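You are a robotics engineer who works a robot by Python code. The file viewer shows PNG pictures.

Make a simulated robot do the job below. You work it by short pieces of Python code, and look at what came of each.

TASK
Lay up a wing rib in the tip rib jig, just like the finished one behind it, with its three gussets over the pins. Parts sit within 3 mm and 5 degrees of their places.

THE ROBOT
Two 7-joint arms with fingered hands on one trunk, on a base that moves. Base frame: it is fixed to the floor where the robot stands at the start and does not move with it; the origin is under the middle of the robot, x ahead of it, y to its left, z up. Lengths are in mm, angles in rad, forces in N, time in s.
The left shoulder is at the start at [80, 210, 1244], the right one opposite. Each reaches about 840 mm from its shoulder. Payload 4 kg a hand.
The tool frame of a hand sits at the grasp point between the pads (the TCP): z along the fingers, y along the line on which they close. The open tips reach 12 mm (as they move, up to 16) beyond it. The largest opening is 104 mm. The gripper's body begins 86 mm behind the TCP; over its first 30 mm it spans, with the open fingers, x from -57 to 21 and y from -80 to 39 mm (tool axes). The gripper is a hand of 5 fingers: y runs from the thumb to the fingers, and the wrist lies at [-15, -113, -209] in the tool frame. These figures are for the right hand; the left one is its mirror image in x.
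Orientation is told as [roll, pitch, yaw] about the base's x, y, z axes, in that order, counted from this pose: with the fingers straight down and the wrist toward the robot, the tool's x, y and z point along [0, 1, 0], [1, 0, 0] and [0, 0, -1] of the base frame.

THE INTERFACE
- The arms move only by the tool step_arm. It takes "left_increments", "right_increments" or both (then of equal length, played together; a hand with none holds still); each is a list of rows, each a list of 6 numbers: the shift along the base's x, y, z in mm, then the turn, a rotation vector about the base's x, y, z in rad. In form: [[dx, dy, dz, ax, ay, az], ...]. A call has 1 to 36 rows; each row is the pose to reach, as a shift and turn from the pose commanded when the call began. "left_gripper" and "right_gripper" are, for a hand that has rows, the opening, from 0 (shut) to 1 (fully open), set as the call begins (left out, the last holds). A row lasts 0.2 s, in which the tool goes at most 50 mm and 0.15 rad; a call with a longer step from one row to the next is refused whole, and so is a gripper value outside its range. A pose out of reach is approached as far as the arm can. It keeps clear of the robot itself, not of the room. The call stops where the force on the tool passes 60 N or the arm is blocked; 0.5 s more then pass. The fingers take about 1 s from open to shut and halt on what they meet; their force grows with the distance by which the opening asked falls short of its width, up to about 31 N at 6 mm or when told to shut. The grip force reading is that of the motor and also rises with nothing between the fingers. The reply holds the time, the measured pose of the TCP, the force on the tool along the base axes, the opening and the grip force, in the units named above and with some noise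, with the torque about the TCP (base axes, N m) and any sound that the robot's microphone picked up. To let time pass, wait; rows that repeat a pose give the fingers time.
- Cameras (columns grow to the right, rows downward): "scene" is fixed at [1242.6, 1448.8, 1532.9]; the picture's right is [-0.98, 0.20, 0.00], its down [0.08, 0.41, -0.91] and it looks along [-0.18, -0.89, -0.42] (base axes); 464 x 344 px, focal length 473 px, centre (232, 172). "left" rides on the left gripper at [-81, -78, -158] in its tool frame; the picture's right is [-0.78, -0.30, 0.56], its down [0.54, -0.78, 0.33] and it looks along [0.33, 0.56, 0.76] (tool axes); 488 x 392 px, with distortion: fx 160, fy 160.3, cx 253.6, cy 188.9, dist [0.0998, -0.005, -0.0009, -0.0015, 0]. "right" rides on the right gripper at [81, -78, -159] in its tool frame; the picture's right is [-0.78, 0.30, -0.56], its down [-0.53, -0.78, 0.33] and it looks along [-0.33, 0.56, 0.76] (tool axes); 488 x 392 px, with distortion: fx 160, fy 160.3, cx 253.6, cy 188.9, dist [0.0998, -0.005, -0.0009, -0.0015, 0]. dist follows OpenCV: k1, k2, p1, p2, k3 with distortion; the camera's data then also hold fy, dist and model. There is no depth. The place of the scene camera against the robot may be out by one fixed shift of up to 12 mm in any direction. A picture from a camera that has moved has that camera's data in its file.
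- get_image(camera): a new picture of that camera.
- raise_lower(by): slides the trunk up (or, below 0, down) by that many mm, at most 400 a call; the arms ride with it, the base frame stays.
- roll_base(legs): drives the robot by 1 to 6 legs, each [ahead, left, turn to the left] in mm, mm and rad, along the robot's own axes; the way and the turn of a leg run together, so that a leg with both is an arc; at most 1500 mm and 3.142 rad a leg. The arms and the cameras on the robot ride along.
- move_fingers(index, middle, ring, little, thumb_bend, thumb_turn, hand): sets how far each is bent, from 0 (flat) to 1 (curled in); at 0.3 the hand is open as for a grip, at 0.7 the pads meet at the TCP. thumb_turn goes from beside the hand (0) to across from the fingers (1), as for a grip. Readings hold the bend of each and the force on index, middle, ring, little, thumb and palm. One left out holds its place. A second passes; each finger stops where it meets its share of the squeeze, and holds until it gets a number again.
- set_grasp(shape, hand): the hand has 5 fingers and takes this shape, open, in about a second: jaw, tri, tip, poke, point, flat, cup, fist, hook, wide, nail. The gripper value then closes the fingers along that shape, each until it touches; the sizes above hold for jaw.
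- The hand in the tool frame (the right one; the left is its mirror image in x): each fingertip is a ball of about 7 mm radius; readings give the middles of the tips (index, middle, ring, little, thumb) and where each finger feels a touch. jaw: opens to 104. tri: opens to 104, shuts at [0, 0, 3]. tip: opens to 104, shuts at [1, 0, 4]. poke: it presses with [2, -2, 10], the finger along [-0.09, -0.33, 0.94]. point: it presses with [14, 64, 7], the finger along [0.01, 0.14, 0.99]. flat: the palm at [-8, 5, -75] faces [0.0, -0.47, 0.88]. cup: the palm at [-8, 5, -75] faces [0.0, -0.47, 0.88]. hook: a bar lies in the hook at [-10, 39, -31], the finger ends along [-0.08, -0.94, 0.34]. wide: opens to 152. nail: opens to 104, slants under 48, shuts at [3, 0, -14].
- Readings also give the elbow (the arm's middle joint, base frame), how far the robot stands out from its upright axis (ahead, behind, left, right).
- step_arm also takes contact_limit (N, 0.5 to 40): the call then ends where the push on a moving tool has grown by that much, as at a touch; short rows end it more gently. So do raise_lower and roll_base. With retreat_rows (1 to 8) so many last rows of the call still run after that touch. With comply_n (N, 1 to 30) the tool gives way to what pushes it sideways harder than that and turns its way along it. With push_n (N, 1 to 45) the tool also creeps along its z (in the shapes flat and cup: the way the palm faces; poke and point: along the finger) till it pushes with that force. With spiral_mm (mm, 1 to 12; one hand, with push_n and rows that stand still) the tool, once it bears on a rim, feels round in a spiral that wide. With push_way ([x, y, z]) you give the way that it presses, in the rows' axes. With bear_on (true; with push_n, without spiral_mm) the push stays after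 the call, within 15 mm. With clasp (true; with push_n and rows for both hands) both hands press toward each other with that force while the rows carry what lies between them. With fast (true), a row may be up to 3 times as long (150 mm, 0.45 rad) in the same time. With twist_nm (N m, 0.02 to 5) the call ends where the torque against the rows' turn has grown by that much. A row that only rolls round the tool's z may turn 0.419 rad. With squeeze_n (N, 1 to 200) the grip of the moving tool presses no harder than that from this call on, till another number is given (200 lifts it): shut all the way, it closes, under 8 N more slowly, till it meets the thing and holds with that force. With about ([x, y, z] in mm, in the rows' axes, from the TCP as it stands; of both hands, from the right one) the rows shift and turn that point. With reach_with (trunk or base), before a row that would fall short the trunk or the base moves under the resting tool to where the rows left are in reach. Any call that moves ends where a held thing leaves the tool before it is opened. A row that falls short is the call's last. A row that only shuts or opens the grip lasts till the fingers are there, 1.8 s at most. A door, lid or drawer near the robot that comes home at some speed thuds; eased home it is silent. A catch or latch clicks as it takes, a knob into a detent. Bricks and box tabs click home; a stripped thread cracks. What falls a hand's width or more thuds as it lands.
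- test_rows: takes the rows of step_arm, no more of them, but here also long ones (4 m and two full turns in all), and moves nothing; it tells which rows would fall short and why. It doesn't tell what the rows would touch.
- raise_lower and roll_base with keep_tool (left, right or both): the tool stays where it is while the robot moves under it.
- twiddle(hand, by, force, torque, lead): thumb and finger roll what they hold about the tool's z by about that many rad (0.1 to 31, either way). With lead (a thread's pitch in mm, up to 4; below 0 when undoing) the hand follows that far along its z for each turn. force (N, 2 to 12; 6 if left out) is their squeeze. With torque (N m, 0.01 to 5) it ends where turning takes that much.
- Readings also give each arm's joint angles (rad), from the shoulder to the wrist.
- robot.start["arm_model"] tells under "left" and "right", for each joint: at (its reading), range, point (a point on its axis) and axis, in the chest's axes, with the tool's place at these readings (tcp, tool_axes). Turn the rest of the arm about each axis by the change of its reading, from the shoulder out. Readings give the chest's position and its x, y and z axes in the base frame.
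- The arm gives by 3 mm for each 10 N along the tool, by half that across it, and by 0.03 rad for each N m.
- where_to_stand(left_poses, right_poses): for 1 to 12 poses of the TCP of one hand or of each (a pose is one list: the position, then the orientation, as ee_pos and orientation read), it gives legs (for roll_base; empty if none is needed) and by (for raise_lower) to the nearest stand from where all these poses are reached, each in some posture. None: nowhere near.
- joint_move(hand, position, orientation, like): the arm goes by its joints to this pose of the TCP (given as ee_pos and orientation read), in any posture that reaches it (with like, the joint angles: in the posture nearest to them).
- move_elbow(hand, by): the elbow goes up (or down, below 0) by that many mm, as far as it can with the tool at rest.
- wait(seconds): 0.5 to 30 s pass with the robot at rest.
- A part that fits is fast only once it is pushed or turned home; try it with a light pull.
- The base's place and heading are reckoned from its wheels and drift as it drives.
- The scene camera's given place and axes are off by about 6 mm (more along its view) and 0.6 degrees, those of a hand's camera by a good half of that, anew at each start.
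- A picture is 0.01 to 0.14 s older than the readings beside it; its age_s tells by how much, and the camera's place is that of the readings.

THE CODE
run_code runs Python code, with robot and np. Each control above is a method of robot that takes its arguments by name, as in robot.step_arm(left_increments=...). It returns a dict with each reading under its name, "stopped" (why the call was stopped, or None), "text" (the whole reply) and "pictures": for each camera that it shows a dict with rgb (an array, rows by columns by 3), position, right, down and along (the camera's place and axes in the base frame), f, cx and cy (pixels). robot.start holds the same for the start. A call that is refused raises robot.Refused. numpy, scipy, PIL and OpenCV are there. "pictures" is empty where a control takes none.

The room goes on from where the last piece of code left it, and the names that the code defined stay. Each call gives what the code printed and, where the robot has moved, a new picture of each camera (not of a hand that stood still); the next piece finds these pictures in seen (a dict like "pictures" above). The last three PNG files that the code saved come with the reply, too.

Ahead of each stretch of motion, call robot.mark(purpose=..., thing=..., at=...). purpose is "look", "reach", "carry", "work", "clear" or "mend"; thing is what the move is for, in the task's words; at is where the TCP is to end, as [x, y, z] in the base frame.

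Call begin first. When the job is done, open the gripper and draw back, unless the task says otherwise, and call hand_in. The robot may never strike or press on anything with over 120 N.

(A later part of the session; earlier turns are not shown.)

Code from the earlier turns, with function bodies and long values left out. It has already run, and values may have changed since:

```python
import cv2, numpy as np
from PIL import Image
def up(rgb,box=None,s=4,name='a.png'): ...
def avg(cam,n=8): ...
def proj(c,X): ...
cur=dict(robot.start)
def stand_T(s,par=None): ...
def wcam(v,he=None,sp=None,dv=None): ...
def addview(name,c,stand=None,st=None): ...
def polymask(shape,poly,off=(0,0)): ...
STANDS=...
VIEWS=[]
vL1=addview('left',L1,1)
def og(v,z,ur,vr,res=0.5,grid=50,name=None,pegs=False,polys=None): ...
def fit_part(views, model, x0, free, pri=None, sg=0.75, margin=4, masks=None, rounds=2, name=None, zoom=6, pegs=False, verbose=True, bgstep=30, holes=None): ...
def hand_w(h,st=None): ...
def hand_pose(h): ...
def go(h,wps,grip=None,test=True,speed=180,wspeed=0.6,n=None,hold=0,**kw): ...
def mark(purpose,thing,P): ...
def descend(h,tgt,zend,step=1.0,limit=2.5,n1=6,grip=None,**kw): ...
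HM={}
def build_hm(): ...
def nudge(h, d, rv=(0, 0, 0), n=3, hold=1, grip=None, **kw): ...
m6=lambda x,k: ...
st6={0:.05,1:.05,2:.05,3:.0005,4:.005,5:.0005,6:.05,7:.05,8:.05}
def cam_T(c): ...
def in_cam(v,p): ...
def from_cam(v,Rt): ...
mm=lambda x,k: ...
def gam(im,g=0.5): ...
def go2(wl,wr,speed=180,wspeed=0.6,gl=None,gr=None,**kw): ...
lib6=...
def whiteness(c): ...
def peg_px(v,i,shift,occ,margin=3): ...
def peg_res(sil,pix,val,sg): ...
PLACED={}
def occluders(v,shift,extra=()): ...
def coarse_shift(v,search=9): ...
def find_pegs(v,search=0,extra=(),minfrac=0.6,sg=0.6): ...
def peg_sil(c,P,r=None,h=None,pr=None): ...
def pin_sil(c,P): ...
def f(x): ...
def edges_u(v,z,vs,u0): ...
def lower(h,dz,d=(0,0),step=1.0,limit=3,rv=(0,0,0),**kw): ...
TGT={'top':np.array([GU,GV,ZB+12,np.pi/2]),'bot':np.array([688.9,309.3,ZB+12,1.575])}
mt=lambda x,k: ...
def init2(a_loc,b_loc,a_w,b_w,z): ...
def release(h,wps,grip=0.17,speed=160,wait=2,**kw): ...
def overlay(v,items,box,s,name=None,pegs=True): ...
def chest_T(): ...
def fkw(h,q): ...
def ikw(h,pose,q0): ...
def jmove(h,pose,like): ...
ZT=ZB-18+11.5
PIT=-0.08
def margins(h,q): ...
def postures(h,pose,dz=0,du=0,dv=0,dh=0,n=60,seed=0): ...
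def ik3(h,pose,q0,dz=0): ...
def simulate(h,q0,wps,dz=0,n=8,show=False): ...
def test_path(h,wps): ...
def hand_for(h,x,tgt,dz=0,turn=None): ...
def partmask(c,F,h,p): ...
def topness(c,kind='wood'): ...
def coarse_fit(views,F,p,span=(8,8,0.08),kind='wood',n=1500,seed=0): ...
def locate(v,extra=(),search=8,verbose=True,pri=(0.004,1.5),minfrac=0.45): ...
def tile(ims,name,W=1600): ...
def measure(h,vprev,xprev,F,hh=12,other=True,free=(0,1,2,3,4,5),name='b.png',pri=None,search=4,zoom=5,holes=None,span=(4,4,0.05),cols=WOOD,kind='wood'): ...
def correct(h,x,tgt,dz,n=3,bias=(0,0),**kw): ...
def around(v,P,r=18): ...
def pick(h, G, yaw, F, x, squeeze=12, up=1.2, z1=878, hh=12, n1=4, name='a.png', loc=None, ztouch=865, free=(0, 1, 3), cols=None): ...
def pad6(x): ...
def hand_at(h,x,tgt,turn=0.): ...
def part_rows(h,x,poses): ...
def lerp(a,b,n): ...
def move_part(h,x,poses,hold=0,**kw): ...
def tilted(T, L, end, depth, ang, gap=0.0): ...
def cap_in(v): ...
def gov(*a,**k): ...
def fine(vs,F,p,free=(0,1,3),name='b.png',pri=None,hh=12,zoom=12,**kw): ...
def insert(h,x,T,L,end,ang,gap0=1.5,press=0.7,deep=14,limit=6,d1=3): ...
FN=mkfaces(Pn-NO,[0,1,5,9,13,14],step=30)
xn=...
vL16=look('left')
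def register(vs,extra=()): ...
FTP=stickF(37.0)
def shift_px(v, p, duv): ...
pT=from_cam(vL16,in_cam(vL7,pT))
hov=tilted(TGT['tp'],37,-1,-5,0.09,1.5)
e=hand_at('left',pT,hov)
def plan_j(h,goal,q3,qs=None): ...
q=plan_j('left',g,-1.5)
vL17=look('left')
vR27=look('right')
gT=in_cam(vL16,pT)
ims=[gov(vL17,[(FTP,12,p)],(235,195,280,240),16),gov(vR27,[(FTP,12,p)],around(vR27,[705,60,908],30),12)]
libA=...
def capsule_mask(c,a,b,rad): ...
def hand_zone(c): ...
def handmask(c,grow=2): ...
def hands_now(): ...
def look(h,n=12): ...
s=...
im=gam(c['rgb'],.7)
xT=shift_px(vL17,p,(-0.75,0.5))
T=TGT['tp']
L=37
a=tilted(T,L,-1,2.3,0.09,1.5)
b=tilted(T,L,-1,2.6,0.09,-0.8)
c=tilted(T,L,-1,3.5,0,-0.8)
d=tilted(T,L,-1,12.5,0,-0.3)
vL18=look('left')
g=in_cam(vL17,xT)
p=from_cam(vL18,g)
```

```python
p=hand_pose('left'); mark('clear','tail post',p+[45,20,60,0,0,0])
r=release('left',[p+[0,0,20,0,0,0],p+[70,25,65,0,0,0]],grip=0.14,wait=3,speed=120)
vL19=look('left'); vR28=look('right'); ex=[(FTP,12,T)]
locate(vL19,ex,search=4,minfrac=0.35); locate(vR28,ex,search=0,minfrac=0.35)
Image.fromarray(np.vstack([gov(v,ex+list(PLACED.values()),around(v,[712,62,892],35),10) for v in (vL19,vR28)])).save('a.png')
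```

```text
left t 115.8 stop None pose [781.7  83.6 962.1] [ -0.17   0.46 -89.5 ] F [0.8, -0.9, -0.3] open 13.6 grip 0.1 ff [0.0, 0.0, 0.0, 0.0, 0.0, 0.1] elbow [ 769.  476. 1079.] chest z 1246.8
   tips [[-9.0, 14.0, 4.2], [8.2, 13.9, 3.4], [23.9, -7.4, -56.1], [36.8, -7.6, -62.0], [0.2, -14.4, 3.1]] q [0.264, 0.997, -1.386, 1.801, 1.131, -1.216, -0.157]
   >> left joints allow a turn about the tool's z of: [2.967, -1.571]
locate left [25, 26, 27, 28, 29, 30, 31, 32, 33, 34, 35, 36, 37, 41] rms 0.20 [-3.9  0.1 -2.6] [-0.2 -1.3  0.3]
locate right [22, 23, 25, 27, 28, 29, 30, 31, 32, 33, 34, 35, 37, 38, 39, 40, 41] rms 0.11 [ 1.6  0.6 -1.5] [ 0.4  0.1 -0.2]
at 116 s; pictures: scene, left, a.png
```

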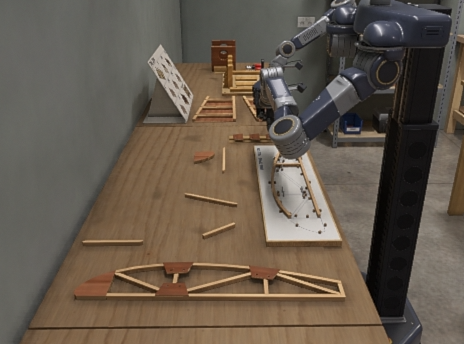

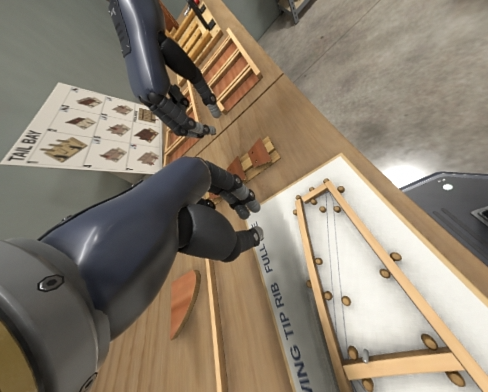

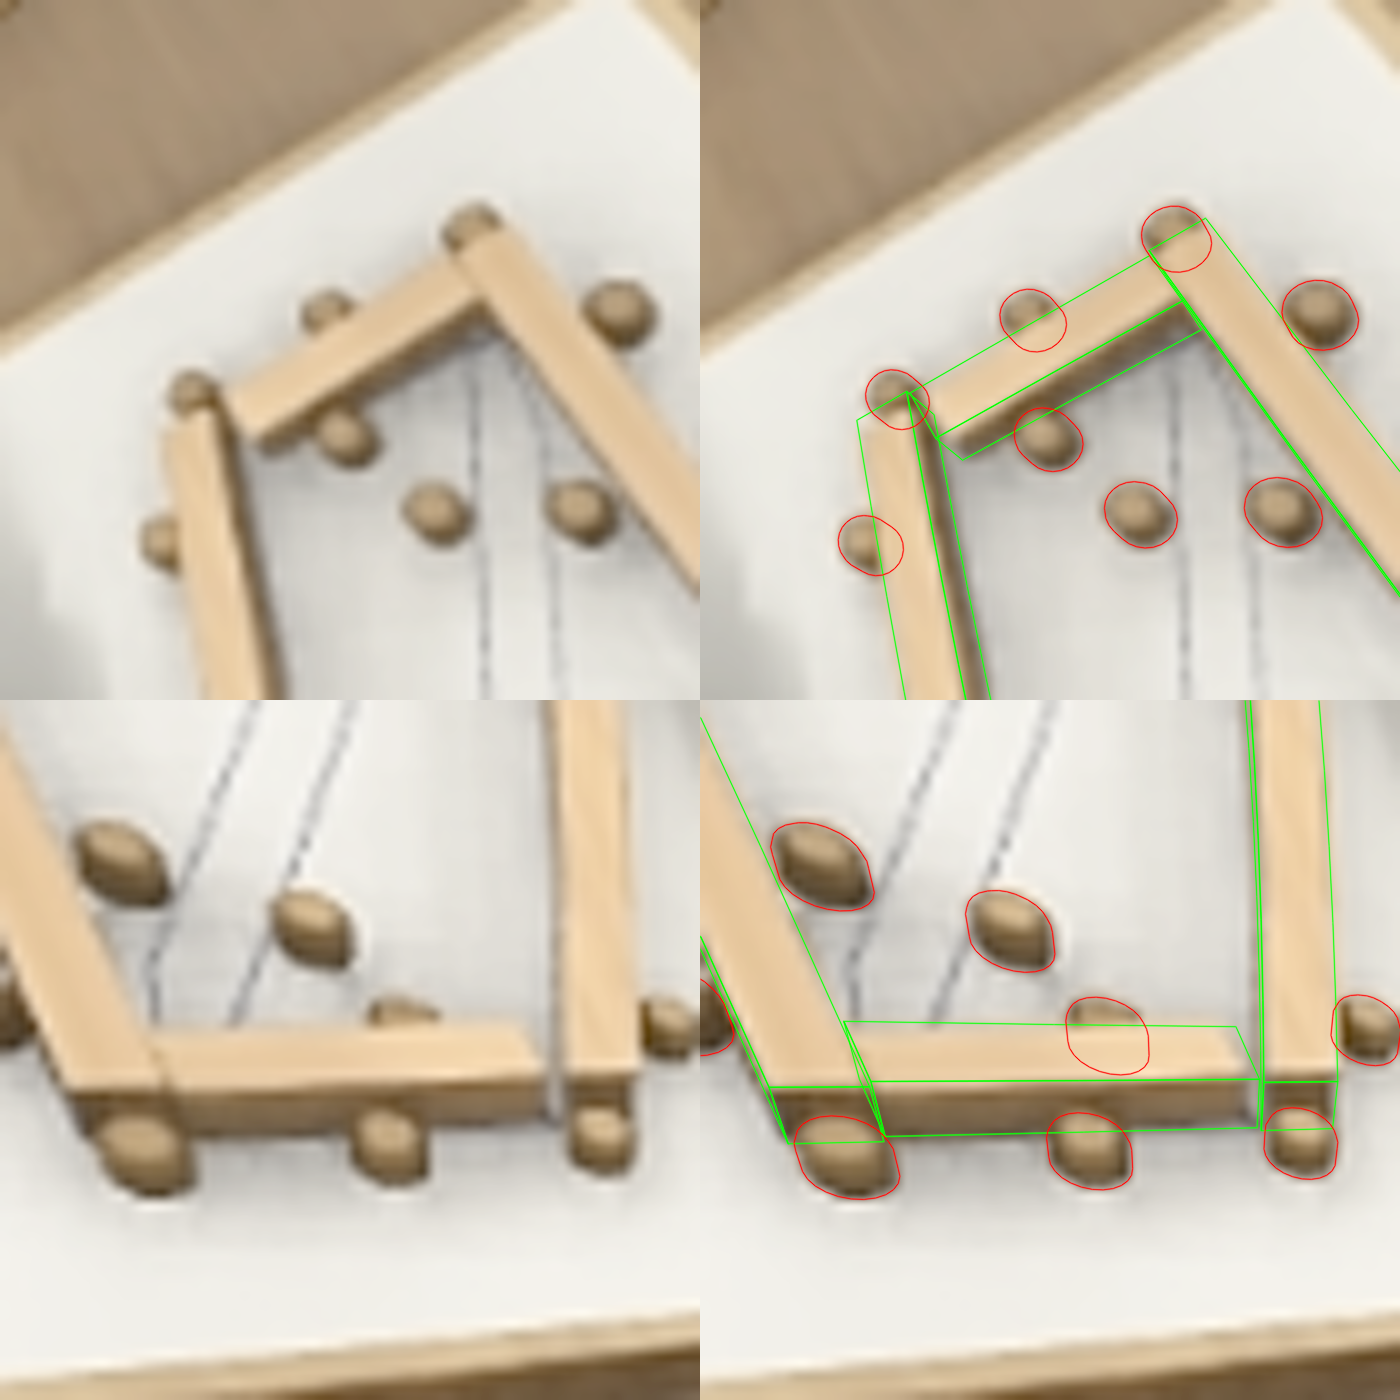

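```python
import inspect
PLACED['tp']=(FTP,12,TGT['tp'])
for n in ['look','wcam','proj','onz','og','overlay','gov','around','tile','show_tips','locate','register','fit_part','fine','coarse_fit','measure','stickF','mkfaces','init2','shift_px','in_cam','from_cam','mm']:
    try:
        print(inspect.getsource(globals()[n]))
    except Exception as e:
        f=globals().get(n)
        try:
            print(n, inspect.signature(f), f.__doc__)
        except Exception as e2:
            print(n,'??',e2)
```

```text
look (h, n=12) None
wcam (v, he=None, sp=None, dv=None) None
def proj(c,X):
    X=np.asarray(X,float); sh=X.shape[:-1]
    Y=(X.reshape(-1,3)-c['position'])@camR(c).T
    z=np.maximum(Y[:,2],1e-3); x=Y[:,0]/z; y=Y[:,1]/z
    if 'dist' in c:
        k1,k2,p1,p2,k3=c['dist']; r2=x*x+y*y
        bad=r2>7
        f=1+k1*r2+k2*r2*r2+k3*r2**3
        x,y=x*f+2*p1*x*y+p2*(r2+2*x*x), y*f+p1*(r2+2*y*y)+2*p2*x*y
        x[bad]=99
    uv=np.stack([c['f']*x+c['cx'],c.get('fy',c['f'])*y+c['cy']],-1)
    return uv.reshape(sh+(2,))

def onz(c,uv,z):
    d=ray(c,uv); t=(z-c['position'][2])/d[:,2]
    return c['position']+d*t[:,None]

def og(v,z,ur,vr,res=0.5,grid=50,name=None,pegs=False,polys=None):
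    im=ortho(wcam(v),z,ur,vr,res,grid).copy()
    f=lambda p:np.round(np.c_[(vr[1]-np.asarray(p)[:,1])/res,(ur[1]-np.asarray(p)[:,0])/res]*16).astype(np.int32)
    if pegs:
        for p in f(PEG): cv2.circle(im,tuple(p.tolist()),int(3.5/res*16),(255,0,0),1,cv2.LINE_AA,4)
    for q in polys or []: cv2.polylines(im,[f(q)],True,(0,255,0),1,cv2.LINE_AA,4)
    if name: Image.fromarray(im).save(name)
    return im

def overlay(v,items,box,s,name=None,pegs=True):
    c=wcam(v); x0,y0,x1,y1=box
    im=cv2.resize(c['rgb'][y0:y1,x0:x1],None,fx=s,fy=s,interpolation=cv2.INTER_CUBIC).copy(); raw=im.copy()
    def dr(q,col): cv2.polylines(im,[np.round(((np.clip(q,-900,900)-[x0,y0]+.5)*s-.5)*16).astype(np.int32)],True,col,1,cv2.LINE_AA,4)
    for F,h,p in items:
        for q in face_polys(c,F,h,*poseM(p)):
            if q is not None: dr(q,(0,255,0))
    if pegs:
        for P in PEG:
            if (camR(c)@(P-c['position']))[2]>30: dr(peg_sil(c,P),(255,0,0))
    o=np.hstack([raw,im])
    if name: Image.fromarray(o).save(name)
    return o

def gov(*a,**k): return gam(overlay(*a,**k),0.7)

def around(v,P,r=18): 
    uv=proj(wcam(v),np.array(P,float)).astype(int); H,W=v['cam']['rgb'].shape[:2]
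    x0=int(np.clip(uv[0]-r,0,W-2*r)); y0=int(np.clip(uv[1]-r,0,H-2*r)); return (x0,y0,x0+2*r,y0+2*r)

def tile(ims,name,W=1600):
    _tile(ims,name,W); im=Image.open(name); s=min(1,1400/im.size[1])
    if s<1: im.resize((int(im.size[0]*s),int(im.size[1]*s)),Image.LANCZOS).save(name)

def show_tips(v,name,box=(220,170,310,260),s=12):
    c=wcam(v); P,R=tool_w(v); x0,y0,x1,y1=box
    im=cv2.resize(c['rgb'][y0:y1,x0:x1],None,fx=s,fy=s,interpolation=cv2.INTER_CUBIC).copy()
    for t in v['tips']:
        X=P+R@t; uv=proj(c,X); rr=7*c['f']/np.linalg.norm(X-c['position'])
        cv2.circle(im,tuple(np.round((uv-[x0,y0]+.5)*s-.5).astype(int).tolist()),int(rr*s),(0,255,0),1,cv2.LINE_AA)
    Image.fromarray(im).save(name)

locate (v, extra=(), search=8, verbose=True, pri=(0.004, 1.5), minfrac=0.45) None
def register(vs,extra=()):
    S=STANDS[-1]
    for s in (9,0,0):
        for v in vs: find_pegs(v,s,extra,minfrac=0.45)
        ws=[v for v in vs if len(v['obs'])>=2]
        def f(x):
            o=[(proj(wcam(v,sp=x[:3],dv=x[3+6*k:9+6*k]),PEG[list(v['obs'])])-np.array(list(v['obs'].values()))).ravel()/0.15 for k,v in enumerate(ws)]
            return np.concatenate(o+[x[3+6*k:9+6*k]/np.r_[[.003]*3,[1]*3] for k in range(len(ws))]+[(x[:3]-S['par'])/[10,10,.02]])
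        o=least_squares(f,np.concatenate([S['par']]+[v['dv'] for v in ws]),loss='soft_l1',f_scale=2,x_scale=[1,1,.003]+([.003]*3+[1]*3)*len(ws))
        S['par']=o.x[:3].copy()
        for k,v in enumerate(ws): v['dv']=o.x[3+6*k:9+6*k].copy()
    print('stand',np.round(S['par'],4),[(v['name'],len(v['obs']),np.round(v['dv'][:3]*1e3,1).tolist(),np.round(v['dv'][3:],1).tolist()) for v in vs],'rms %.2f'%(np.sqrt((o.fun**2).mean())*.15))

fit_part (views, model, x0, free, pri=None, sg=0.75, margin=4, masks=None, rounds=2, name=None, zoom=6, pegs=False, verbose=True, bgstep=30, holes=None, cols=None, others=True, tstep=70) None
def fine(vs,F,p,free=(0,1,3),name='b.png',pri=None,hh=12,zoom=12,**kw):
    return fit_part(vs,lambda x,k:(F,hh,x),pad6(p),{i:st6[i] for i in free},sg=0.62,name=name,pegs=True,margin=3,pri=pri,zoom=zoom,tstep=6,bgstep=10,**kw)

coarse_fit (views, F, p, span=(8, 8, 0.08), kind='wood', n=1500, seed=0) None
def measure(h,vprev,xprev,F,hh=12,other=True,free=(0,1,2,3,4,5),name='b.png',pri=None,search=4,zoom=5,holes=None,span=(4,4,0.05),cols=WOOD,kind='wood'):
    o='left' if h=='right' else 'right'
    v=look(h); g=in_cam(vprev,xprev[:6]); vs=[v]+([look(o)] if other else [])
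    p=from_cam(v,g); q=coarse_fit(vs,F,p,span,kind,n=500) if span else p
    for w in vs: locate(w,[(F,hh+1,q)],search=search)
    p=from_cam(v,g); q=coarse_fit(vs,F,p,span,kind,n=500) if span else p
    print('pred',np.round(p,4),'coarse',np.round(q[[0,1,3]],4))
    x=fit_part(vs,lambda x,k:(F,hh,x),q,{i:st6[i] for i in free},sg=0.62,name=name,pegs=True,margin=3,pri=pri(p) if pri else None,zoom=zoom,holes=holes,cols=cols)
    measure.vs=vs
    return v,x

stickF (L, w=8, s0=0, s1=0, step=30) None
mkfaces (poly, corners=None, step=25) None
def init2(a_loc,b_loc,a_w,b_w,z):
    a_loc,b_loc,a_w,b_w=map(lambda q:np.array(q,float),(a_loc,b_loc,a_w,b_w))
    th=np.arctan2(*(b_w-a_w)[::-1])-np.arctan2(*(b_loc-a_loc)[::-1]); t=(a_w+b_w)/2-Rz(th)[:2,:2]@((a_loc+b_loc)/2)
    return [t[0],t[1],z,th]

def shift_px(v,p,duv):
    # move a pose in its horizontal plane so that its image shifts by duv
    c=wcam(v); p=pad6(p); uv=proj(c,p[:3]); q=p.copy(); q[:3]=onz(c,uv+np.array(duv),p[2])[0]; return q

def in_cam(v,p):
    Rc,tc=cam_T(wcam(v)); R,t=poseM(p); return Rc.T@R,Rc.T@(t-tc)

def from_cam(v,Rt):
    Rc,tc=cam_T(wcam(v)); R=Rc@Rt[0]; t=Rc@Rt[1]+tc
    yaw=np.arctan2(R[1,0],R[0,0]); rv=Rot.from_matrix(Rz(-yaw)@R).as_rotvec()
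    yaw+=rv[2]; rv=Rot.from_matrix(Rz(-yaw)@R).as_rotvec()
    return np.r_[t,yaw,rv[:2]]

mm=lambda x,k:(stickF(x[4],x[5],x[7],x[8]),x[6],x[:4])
at 116 s; pictures: none, as the robot has not moved
```

```python
import dis
S11=look('scene'); vL20=look('left'); vR29=look('right')
Image.fromarray(cv2.resize(S11['cam']['rgb'],None,fx=3,fy=3,interpolation=cv2.INTER_CUBIC)).save('a.png')
Image.fromarray(np.hstack([cv2.resize(v['cam']['rgb'],None,fx=1.7,fy=1.7,interpolation=cv2.INTER_CUBIC) for v in (vL20,vR29)])).save('b.png')
im=og(vL1,ZT,(620,1340),(-160,900),res=0.75,grid=100,name='c.png',pegs=True)
for k in ['vL1','vR1','vL2','vR2','vL3','vL4','vL16','vR26','vL17','vR27','vL19','vR28']:
    c=wcam(globals()[k]); print(k,np.round(c['position']),np.round(c['along'],2))
print(cur.keys())
```

```text
vL1 [ 671.  430. 1246.] [ 0.56  0.34 -0.76]
vR1 [ 639.  127. 1317.] [ 0.56 -0.34 -0.76]
vL2 [1025.  594. 1245.] [ 0.56  0.34 -0.76]
vR2 [ 993.  290. 1317.] [ 0.56 -0.33 -0.76]
vL3 [1049.  771. 1060.] [ 0.44 -0.48 -0.76]
vL4 [1055.  773. 1029.] [ 0.44 -0.48 -0.76]
vL16 [ 710.  548. 1150.] [ 0.43 -0.49 -0.76]
vR26 [ 676.  -98. 1136.] [ 0.65  0.1  -0.76]
vL17 [ 613.  135. 1058.] [ 0.41 -0.55 -0.72]
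vR27 [ 677.  -97. 1136.] [ 0.65  0.1  -0.76]
vL19 [ 697.  158. 1118.] [ 0.34 -0.55 -0.76]
vR28 [ 677.  -97. 1136.] [ 0.65  0.1  -0.76]
dict_keys(['stopped', 'text', 'time_s', 'left_ee_pos', 'left_orientation', 'left_wrist_force', 'left_ft_torque', 'left_opening', 'left_grasp_force', 'left_shape', 'left_bend', 'left_finger forces', 'left_fingertips', 'left_joint angles', 'left_elbow', 'right_ee_pos', 'right_orientation', 'right_wrist_force', 'right_ft_torque', 'right_opening', 'right_grasp_force', 'right_shape', 'right_bend', 'right_finger forces', 'right_fingertips', 'right_joint angles', 'right_elbow', 'trunk travel left (down, up)', 'robot x, y, heading', 'stands out', 'chest position', 'chest axes', 'pictures', 'arm_model', "right joints allow a turn about the tool's z of", 'stopped in row 18 (right hand)', 'left_mean force', 'right_mean force', 'right_touch', "left joints allow a turn about the tool's z of", 'stopped in row 12 (left hand)', 'left_touch', 'stopped in row 14 (right hand)', 'stopped in row 12 (right hand)', 'stopped in row 16 (right hand)', 'stopped in row 19 (right hand)', 'stopped in row 20 (left hand)'])
at 116 s; pictures: a.png, b.png, c.png
```

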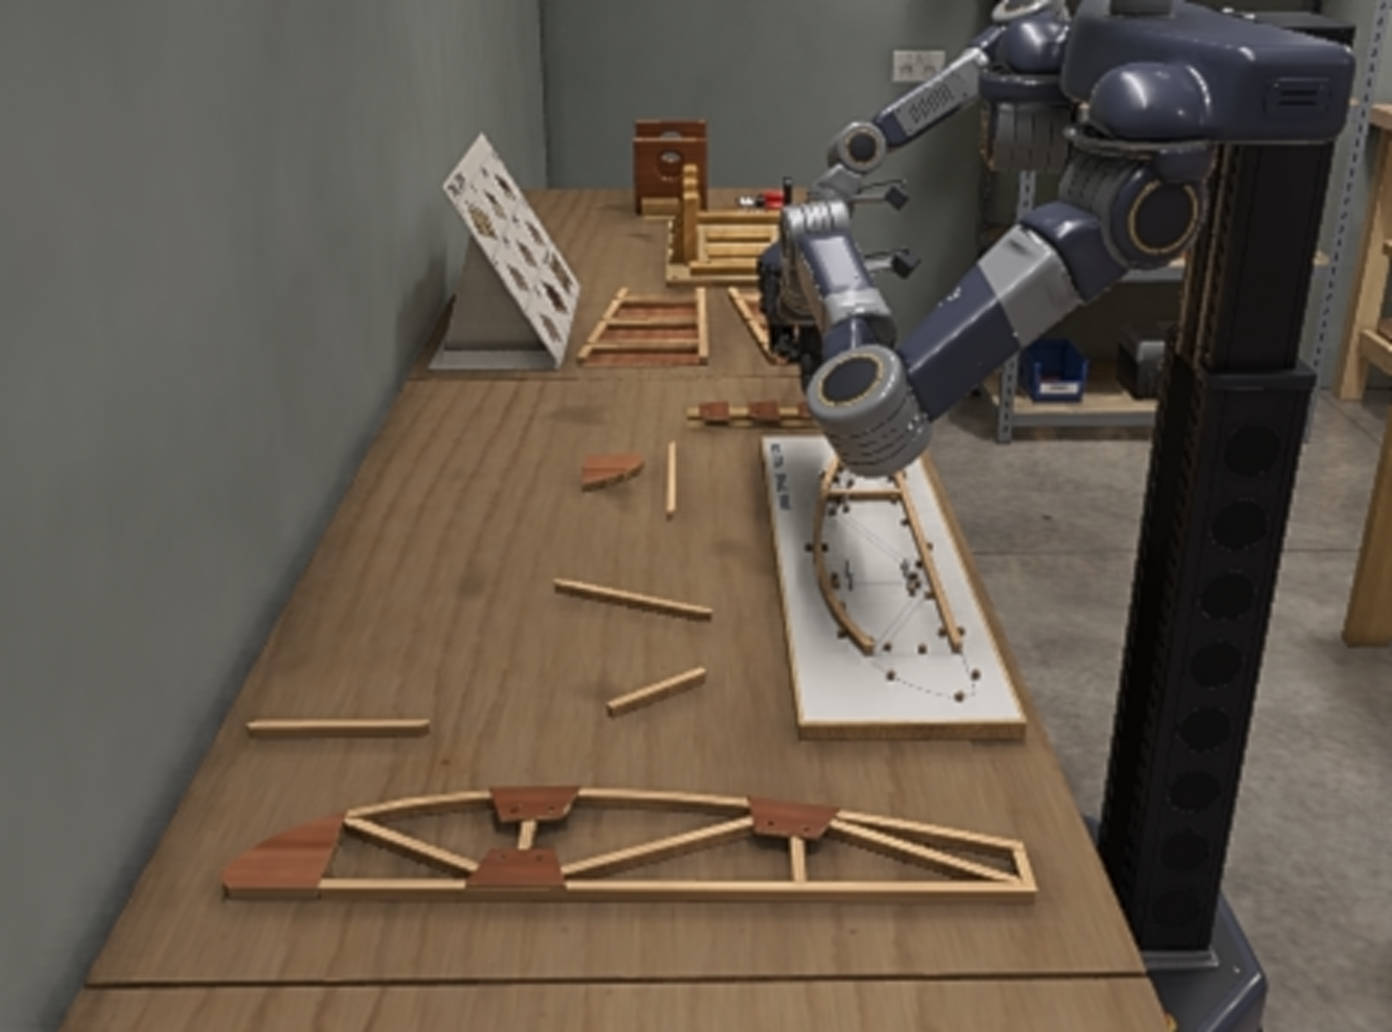

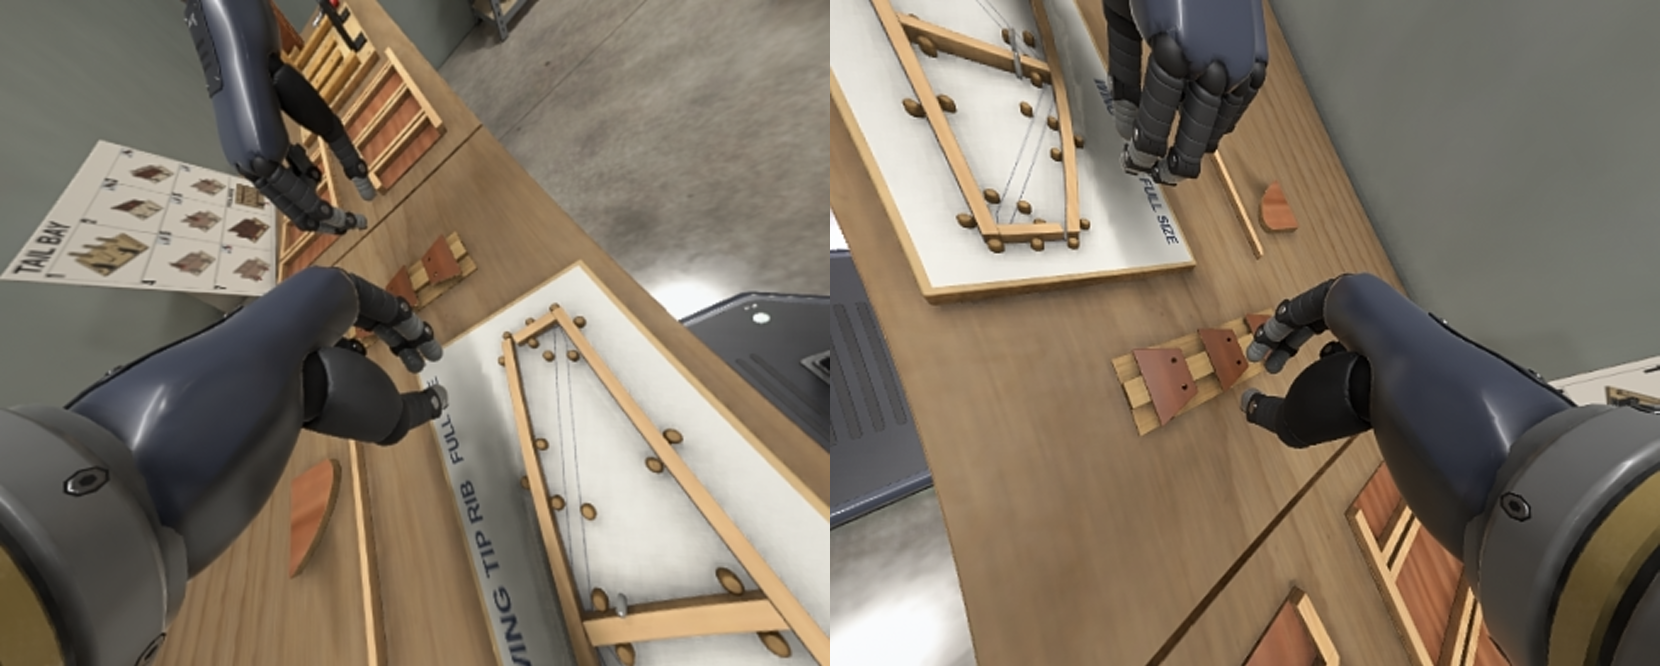

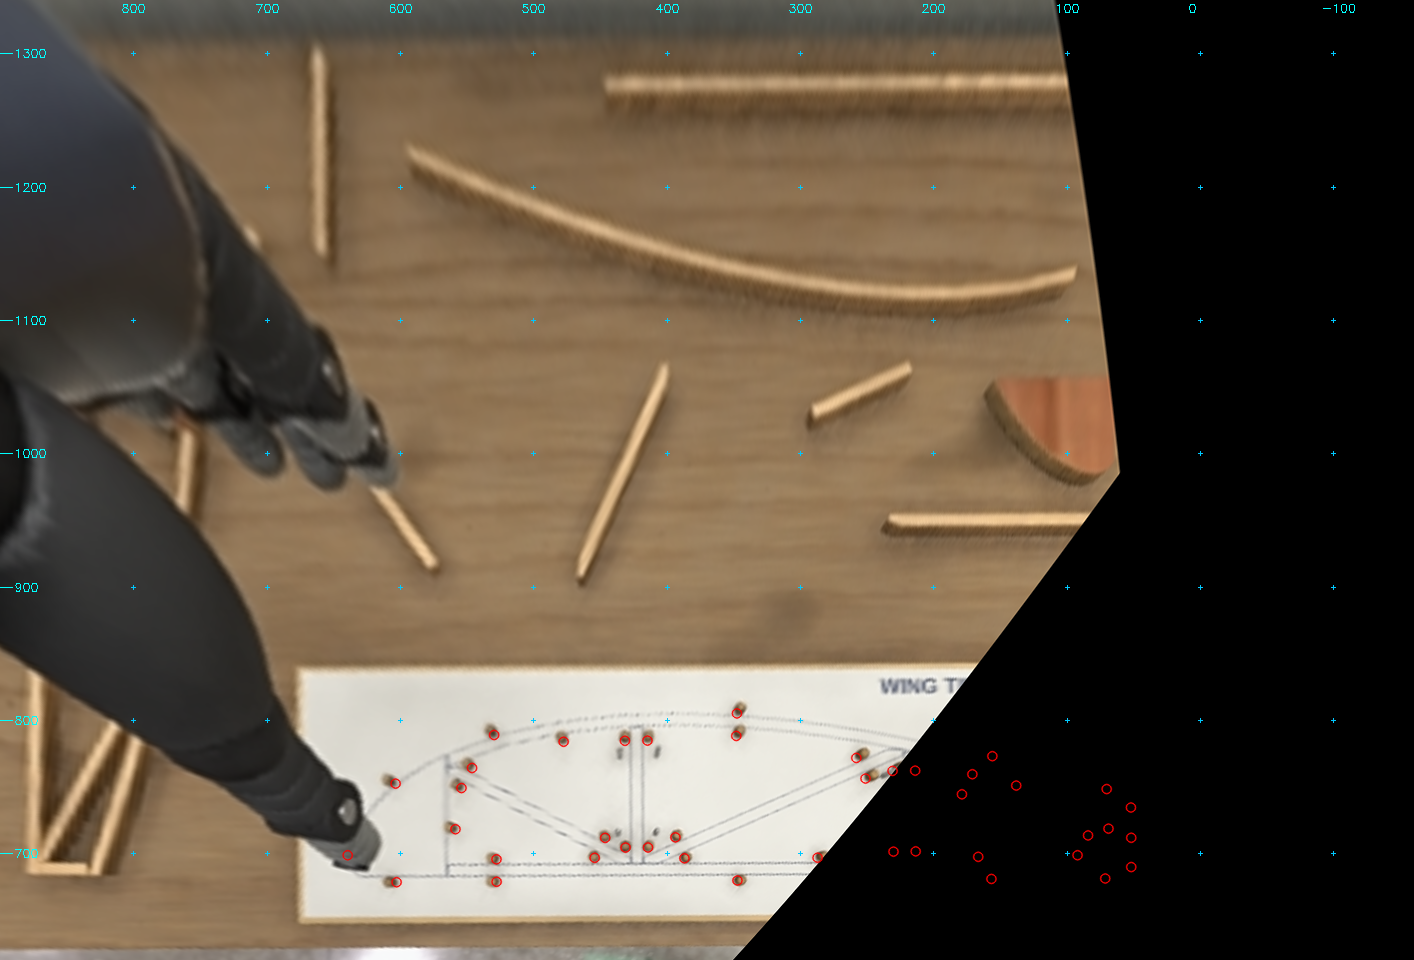

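```python
locate(vL20,search=3); locate(vR29,search=3)
x=fit_part([vL20,vR29],lambda x,k:(FN,12,x),pad6(xn),{i:st6[i] for i in (0,1,3)},sg=0.62,name='a.png',margin=3,zoom=10)
for v in (vL20,vR29): fit_part([v],lambda x,k:(FN,12,x),x,{i:st6[i] for i in (0,1,3)},sg=0.62,margin=3)
xn1=x.copy()
D=np.radians
print(hand_pose('left'))
W=[hand_pose('left'),[1000,100,940,0,PIT,D(-90)],[1042,105,878,0,PIT,D(-90)],[1020,150,940,0,PIT,D(-100)],[860,400,960,0,PIT,D(-150)],[724,577,925,0,PIT,D(-180)],[724,577,893,0,PIT,D(-180)]]
print(test_path('left',W[1:]))
print(simulate('left',cur['left_joint angles'],W,show=True))
print(robot.start['arm_model']['left'])
```

```text
locate left [25, 26, 27, 28, 29, 31, 32, 33, 34, 35, 36, 37, 41] rms 0.14 [-4.7 -1.7 -2.6] [-0.3 -1.2  0.5]
locate right [22, 28, 29, 30, 31, 32, 33, 34, 35, 37, 38, 39, 40, 41] rms 0.10 [ 1.6 -0.4 -1.3] [ 0.4  0.2 -0.2]
fit [1042.1743, 107.1684, 877.2398, 1.5871, 0.0, 0.0] sd [0.0956, 0.0787, 0.0027] rms [6.07 7.68]
fit [1042.4645, 107.4069, 877.2398, 1.5813, 0.0, 0.0] sd [0.1047, 0.0928, 0.0031] rms [6.01]
fit [1041.356, 106.7871, 877.2398, 1.5925, 0.0, 0.0] sd [0.2175, 0.1587, 0.0056] rms [7.58]
[781.7406  83.6235 962.1     -0.003    0.008   -1.562 ]
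every row is in reach
[1000.  100.  940.] [ 0.11  1.26 -1.39  0.87  1.82 -1.05 -1.01] [ 807.  446. 1152.]
[1042.  105.  878.] [-0.09  1.23 -1.39  0.39  2.   -1.06 -1.36] [ 808.  390. 1144.]
[1020.  150.  940.] [ 0.1   1.3  -1.39  0.65  1.97 -1.25 -1.36] [ 811.  446. 1164.]
[860. 400. 960.] [ 0.74  1.21 -1.39  1.24  1.82 -1.99 -2.01] [ 719.  600. 1138.]
[724. 577. 925.] [ 1.31  0.92 -1.39  1.61  1.1  -2.45 -2.86] [ 568.  630. 1061.]
[724. 577. 893.] [ 1.32  0.82 -1.39  1.56  0.94 -2.42 -2.96] [ 562.  612. 1040.]
(array([ 0.55,  0.86,  1.18,  0.36,  0.86, -0.44,  0.04]), array([ 1.32,  0.82, -1.39,  1.56,  0.94, -2.42, -2.96]), 1040)
{'at': [-0.00698, 0.82554, -0.02583, 1.82771, 0.00035, -2.00608, 0.03107], 'range': [[-1.8675, 1.8675], [-1.15192, 2.16421], [-2.56563, 2.56563], [0.03491, 2.56563], [-2.86234, 2.86234], [-2.00713, 2.00713], [-3.00197, 3.00197]], 'point': [[76.3, 210.8, 70.2], [76.5, 210.7, 0.2], [142.8, 210.2, -60.7], [284.1, 209.7, -217.4], [311.1, 207.3, -123.2], [406.2, 201.6, 57.2], [448.6, 201.6, 1.5]], 'axis': [[-0.0028, 0.0006, 1.0], [-0.007, -1.0, 0.0006], [-0.7368, 0.0055, 0.6761], [-0.0244, -0.9995, -0.0184], [-0.4662, 0.0277, -0.8842], [-0.0247, -0.9995, -0.0183], [-0.6052, 0.0004, 0.796]], 'slides': [False, False, False, False, False, False, False], 'tcp': [520.6, 186.5, -151.5], 'tool_axes': [[0.0, 1.0, -0.0005], [1.0, 0.0, 0.0043], [0.0043, -0.0005, -1.0]]}
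at 116 s; pictures: scene, a.png
```

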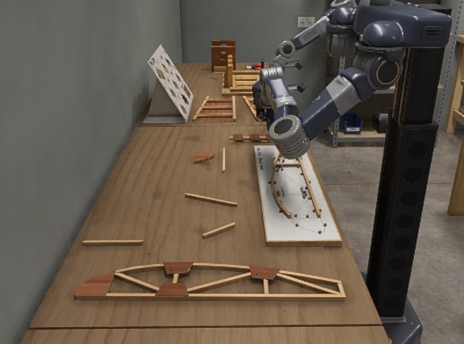

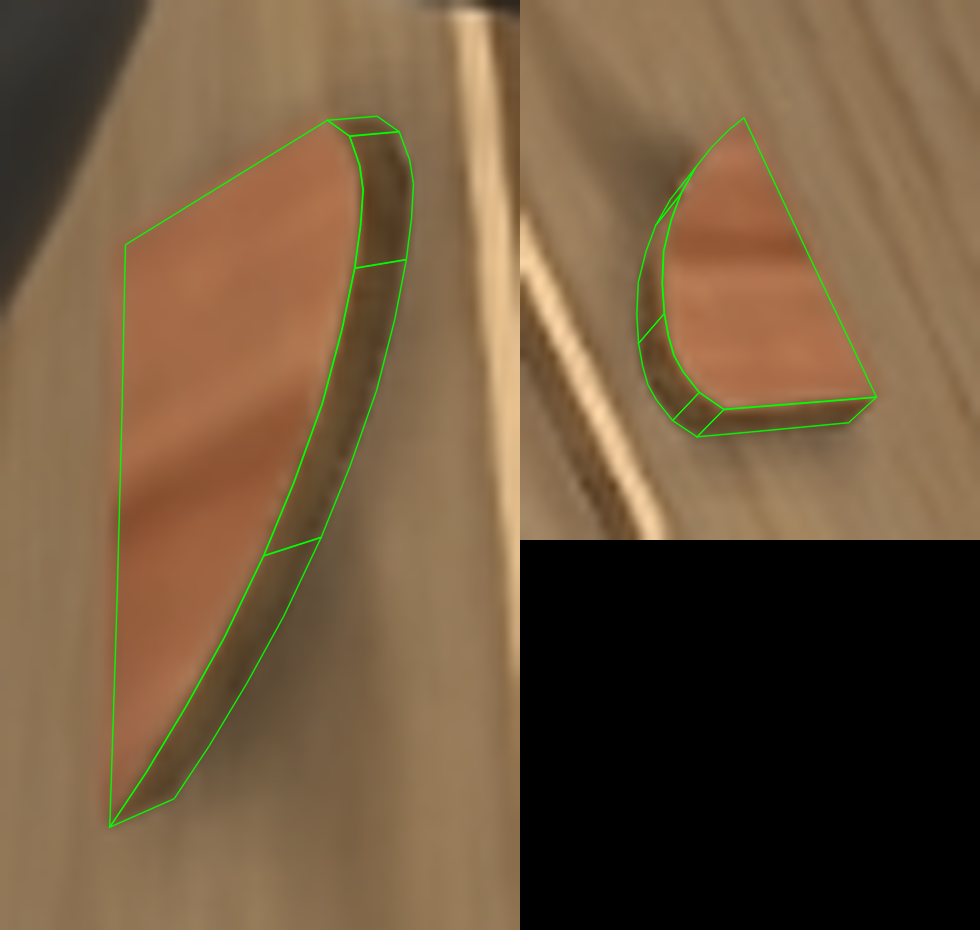

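```python
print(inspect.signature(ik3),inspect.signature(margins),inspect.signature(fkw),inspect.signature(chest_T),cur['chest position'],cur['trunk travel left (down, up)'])
for dz in (0,60,120):
  for q3 in (-1.4,-1.6,-1.8,-2.0,-2.2):
    q=np.array(cur['left_joint angles']); q[2]=q3
    a=simulate('left',q,W[:3],dz=dz); b=simulate('left',a[1],W[2:],dz=dz)
    print(dz,q3,'pick',a[1],'place',b[1],'margin',b[0].min(), b[2])
```

```text
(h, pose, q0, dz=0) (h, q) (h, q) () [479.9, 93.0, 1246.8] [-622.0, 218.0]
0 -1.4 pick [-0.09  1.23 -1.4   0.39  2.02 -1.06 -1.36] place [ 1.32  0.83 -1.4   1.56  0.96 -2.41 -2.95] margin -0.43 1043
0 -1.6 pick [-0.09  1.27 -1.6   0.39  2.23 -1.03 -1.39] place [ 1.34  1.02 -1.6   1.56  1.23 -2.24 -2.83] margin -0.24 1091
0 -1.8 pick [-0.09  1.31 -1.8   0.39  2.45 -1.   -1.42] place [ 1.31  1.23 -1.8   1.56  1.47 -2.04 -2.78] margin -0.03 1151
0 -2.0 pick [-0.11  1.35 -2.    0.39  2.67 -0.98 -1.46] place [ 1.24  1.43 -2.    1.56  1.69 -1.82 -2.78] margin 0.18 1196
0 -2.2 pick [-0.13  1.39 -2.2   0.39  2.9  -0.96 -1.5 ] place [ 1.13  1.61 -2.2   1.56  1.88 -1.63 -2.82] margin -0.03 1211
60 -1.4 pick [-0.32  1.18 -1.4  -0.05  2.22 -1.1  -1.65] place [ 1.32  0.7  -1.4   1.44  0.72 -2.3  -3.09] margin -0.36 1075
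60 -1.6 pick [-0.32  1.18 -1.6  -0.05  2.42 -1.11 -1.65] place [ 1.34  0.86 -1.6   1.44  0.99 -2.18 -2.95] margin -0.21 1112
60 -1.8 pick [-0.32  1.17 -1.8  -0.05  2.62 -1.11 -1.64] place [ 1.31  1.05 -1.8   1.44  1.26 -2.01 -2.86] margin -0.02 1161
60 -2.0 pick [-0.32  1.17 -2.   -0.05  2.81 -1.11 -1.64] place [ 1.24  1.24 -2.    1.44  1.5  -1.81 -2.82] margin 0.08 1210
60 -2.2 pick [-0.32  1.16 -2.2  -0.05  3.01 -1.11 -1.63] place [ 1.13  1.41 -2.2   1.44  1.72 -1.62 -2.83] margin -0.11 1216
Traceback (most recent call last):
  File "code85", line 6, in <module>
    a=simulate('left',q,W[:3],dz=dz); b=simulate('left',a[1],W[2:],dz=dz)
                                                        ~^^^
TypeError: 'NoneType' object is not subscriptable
at 116 s; pictures: none, as the robot has not moved
```

```python
def base_w():
    R,t=stand_T(len(STANDS)-1); o=cur['robot x, y, heading']; return (R@np.array([o[0],o[1],0.])+t)[:2]
RNG={h:np.array(robot.start['arm_model'][h]['range']) for h in('left','right')}
def post(h,pose,stand=None,dz=0,q3s=None,seeds=None):
    pose=np.array(pose,float).copy()
    if stand is not None: pose[:2]-=np.array(stand)-base_w()
    out=[]; sg=1 if h=='left' else -1
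    for q3 in (q3s if q3s is not None else np.arange(-2.4,1.3,0.2)):
        best=None
        for s in ([0.3,1.0,0,1.6,1.0,-1.2,-0.3],[0.8,1.0,0,1.6,1.0,-1.8,-2.2],[0,0.8,0,1.8,0,-1.8,0],[0,1.0,0,1.0,2.0,-1.0,-1.3],[0,1.0,0,1.6,0.5,-1.8,1.5]):
            q=np.array(s,float); q[2]=q3
            r=ik3(h,pose,q,dz)
            if not r[1]: continue
            q=np.array(r[0]); m=np.minimum(q-RNG[h][:,0],RNG[h][:,1]-q).min()
            if best is None or m>best[0]: best=(m,q)
        if best: out.append(best)
    return out
print(base_w(), ik3('left',W[-1],np.array([1.24,1.43,-2.,1.56,1.69,-1.82,-2.78])))
for stand in [(447,188),(447,350),(447,500),(500,520),(560,530),(590,530)]:
  for dz in (0,80,160):
    o=post('left',W[-1],stand,dz,q3s=np.arange(-2.2,-0.9,0.2))
    print(stand,dz,[(round(q[2],1),round(m,2)) for m,q in o], np.round(max(o,key=lambda a:a[0])[1],2) if o else None)
```

```text
[446.4301 188.3285] (array([ 1.2361,  1.431 , -2.    ,  1.5603,  1.6858, -1.8238, -2.7768]), True, array([ 607.4155,  684.4429, 1213.7061]))
(447, 188) 0 [(np.float64(-2.2), np.float64(0.18)), (np.float64(-2.0), np.float64(0.18)), (np.float64(-1.8), np.float64(-0.03)), (np.float64(-1.6), np.float64(-0.24)), (np.float64(-1.4), np.float64(-0.4)), (np.float64(-1.2), np.float64(-0.51)), (np.float64(-1.0), np.float64(-0.58))] [ 1.24  1.43 -2.    1.56  1.68 -1.82 -2.78]
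(447, 188) 80 [(np.float64(-2.2), np.float64(0.16)), (np.float64(-2.0), np.float64(0.16)), (np.float64(-1.8), np.float64(0.02)), (np.float64(-1.6), np.float64(-0.14)), (np.float64(-1.4), np.float64(-0.25)), (np.float64(-1.2), np.float64(-0.31)), (np.float64(-1.0), np.float64(-0.34))] [ 1.13  1.34 -2.2   1.39  1.67 -1.61 -2.84]
(447, 188) 160 [(np.float64(-2.2), np.float64(0.08)), (np.float64(-2.0), np.float64(0.06)), (np.float64(-1.8), np.float64(-0.01)), (np.float64(-1.6), np.float64(-0.1)), (np.float64(-1.4), np.float64(-0.08)), (np.float64(-1.2), np.float64(-0.07)), (np.float64(-1.0), np.float64(-0.09))] [ 1.08  1.12 -2.2   1.14  1.53 -1.55 -2.92]
(447, 350) 0 [(np.float64(-2.2), np.float64(0.37)), (np.float64(-2.0), np.float64(0.35)), (np.float64(-1.8), np.float64(0.1)), (np.float64(-1.6), np.float64(-0.15)), (np.float64(-1.4), np.float64(-0.36)), (np.float64(-1.2), np.float64(-0.5)), (np.float64(-1.0), np.float64(-0.59))] [ 0.76  1.6  -2.2   1.72  2.09 -1.43 -2.4 ]
(447, 350) 80 [(np.float64(-2.2), np.float64(0.37)), (np.float64(-2.0), np.float64(0.32)), (np.float64(-1.8), np.float64(0.07)), (np.float64(-1.6), np.float64(-0.13)), (np.float64(-1.4), np.float64(-0.27)), (np.float64(-1.2), np.float64(-0.35)), (np.float64(-1.0), np.float64(-0.39))] [ 0.78  1.31 -2.2   1.54  1.84 -1.46 -2.41]
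(447, 350) 160 [(np.float64(-2.2), np.float64(0.37)), (np.float64(-2.0), np.float64(0.37)), (np.float64(-1.8), np.float64(0.18)), (np.float64(-1.6), np.float64(0.03)), (np.float64(-1.4), np.float64(-0.06)), (np.float64(-1.2), np.float64(-0.12)), (np.float64(-1.0), np.float64(-0.14))] [ 0.88  0.9  -2.    1.3   1.41 -1.64 -2.51]
(447, 500) 0 [(np.float64(-2.2), np.float64(0.37)), (np.float64(-2.0), np.float64(0.57)), (np.float64(-1.8), np.float64(0.37)), (np.float64(-1.6), np.float64(0.16)), (np.float64(-1.4), np.float64(-0.03)), (np.float64(-1.2), np.float64(-0.19)), (np.float64(-1.0), np.float64(-0.3))] [ 0.37  1.42 -2.    1.59  2.1  -1.43 -2.05]
(447, 500) 80 [(np.float64(-2.2), np.float64(0.37)), (np.float64(-2.0), np.float64(0.56)), (np.float64(-1.8), np.float64(0.37)), (np.float64(-1.6), np.float64(0.18)), (np.float64(-1.4), np.float64(0.02)), (np.float64(-1.2), np.float64(-0.09)), (np.float64(-1.0), np.float64(-0.17))] [ 0.37  1.17 -2.    1.42  1.88 -1.44 -2.12]
(447, 500) 160 [(np.float64(-2.2), np.float64(0.37)), (np.float64(-2.0), np.float64(0.57)), (np.float64(-1.8), np.float64(0.44)), (np.float64(-1.6), np.float64(0.3)), (np.float64(-1.4), np.float64(0.18)), (np.float64(-1.2), np.float64(0.1)), (np.float64(-1.0), np.float64(0.04))] [ 0.32  0.97 -2.    1.18  1.75 -1.41 -2.25]
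(500, 520) 0 [(np.float64(-2.2), np.float64(0.37)), (np.float64(-2.0), np.float64(0.57)), (np.float64(-1.8), np.float64(0.42)), (np.float64(-1.6), np.float64(0.16)), (np.float64(-1.4), np.float64(-0.06)), (np.float64(-1.2), np.float64(-0.21)), (np.float64(-1.0), np.float64(-0.31))] [ 0.34  1.38 -2.    1.74  2.04 -1.33 -1.88]
(500, 520) 80 [(np.float64(-2.2), np.float64(0.37)), (np.float64(-2.0), np.float64(0.57)), (np.float64(-1.8), np.float64(0.36)), (np.float64(-1.6), np.float64(0.13)), (np.float64(-1.4), np.float64(-0.03)), (np.float64(-1.2), np.float64(-0.13)), (np.float64(-1.0), np.float64(-0.19))] [ 0.37  1.09 -2.    1.56  1.78 -1.39 -1.95]
(500, 520) 160 [(np.float64(-2.2), np.float64(0.37)), (np.float64(-2.0), np.float64(0.57)), (np.float64(-1.8), np.float64(0.42)), (np.float64(-1.6), np.float64(0.25)), (np.float64(-1.4), np.float64(0.13)), (np.float64(-1.2), np.float64(0.06)), (np.float64(-1.0), np.float64(0.02))] [ 0.35  0.88 -2.    1.32  1.62 -1.38 -2.09]
(560, 530) 0 [(np.float64(-2.2), np.float64(0.37)), (np.float64(-2.0), np.float64(0.57)), (np.float64(-1.8), np.float64(0.4)), (np.float64(-1.6), np.float64(0.07)), (np.float64(-1.4), np.float64(-0.16)), (np.float64(-1.2), np.float64(-0.28)), (np.float64(-1.0), np.float64(-0.34))] [ 0.32  1.29 -2.    1.89  1.91 -1.27 -1.68]
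(560, 530) 80 [(np.float64(-2.2), np.float64(0.37)), (np.float64(-2.0), np.float64(0.57)), (np.float64(-1.8), np.float64(0.22)), (np.float64(-1.6), np.float64(-0.09)), (np.float64(-1.4), np.float64(-0.19)), (np.float64(-1.2), np.float64(-0.21)), (np.float64(-1.0), np.float64(-0.22))] [ 0.43  0.93 -2.    1.71  1.58 -1.42 -1.77]
(560, 530) 160 [(np.float64(-2.2), np.float64(0.37)), (np.float64(-2.0), np.float64(0.57)), (np.float64(-1.8), np.float64(0.24)), (np.float64(-1.4), np.float64(-0.03)), (np.float64(-1.2), np.float64(-0.01)), (np.float64(-1.0), np.float64(-0.01))] [ 0.48  0.69 -2.    1.46  1.38 -1.44 -1.96]
(590, 530) 0 [(np.float64(-2.2), np.float64(0.37)), (np.float64(-2.0), np.float64(0.57)), (np.float64(-1.8), np.float64(0.32)), (np.float64(-1.6), np.float64(-0.08)), (np.float64(-1.4), np.float64(-0.28)), (np.float64(-1.2), np.float64(-0.34)), (np.float64(-1.0), np.float64(-0.37))] [ 0.33  1.21 -2.    1.97  1.81 -1.26 -1.57]
(590, 530) 80 [(np.float64(-2.2), np.float64(0.37)), (np.float64(-2.0), np.float64(0.49)), (np.float64(-1.2), np.float64(-0.28)), (np.float64(-1.0), np.float64(-0.24))] [ 0.52  0.77 -2.    1.78  1.42 -1.51 -1.71]
(590, 530) 160 [(np.float64(-2.2), np.float64(0.37)), (np.float64(-2.0), np.float64(0.35)), (np.float64(-1.0), np.float64(-0.02))] [ 0.33  0.87 -2.2   1.53  1.59 -1.16 -1.87]
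at 116 s; pictures: none, as the robot has not moved
```

```python
NAMES={id(v):k for k,v in list(globals().items()) if isinstance(v,dict) and 'cam' in v and (k.startswith(('vL','vR','S')) )}
def views_of(P,maxd=420):
    out=[]
    for v in VIEWS:
        if id(v) not in NAMES: continue
        c=wcam(v); d=np.array(P)-c['position']
        if d@c['along']<30: continue
        uv=proj(c,np.array(P,float)); H,W_=c['rgb'].shape[:2]
        if not(6<uv[0]<W_-6 and 6<uv[1]<H-6): continue
        if 'hand' in c and HM[c['hand']][int(uv[1]),int(uv[0])]: continue
        J=np.array([proj(c,np.array(P,float)+e)-uv for e in np.eye(3)[:2]]); sc=np.sqrt(abs(np.linalg.det(J)))
        out.append((round(float(sc),2),NAMES[id(v)],v))
    return sorted(out,key=lambda a:-a[0])
ims=[]
for nm,P in (('d2a',(950,232,ZT)),('d2b',(950,28,ZT)),('d3a',(1064,403,ZT)),('d3b',(910,466,ZT))):
    L_=views_of(P)[:6]; print(nm,[(a,b) for a,b,_ in L_])
    for a,b,v in L_:
        im=og(v,ZT,(P[0]-20,P[0]+20),(P[1]-20,P[1]+20),res=0.16,grid=1000); cv2.putText(im,nm+b,(5,20),0,0.6,(255,255,255),1); ims.append(im)
tile(ims,'a.png',W=1520)
```

```text
d2a [(1.63, 'vR23'), (1.4, 'vR22'), (0.89, 'vR7'), (0.78, 'vR13'), (0.65, 'vR2'), (0.5, 'vL1')]
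d2b [(0.56, 'vR7'), (0.49, 'vR13'), (0.47, 'vR2'), (0.38, 'vL0'), (0.34, 'vR26'), (0.34, 'vR27')]
d3a [(1.61, 'vR15'), (1.55, 'vR16'), (1.23, 'vR14'), (1.05, 'vR7'), (0.96, 'vR17'), (0.84, 'vR13')]
d3b [(0.96, 'vR19'), (0.95, 'vR20'), (0.9, 'vR12'), (0.85, 'vR18'), (0.61, 'vR1'), (0.56, 'vR11')]
at 116 s; pictures: a.png
```

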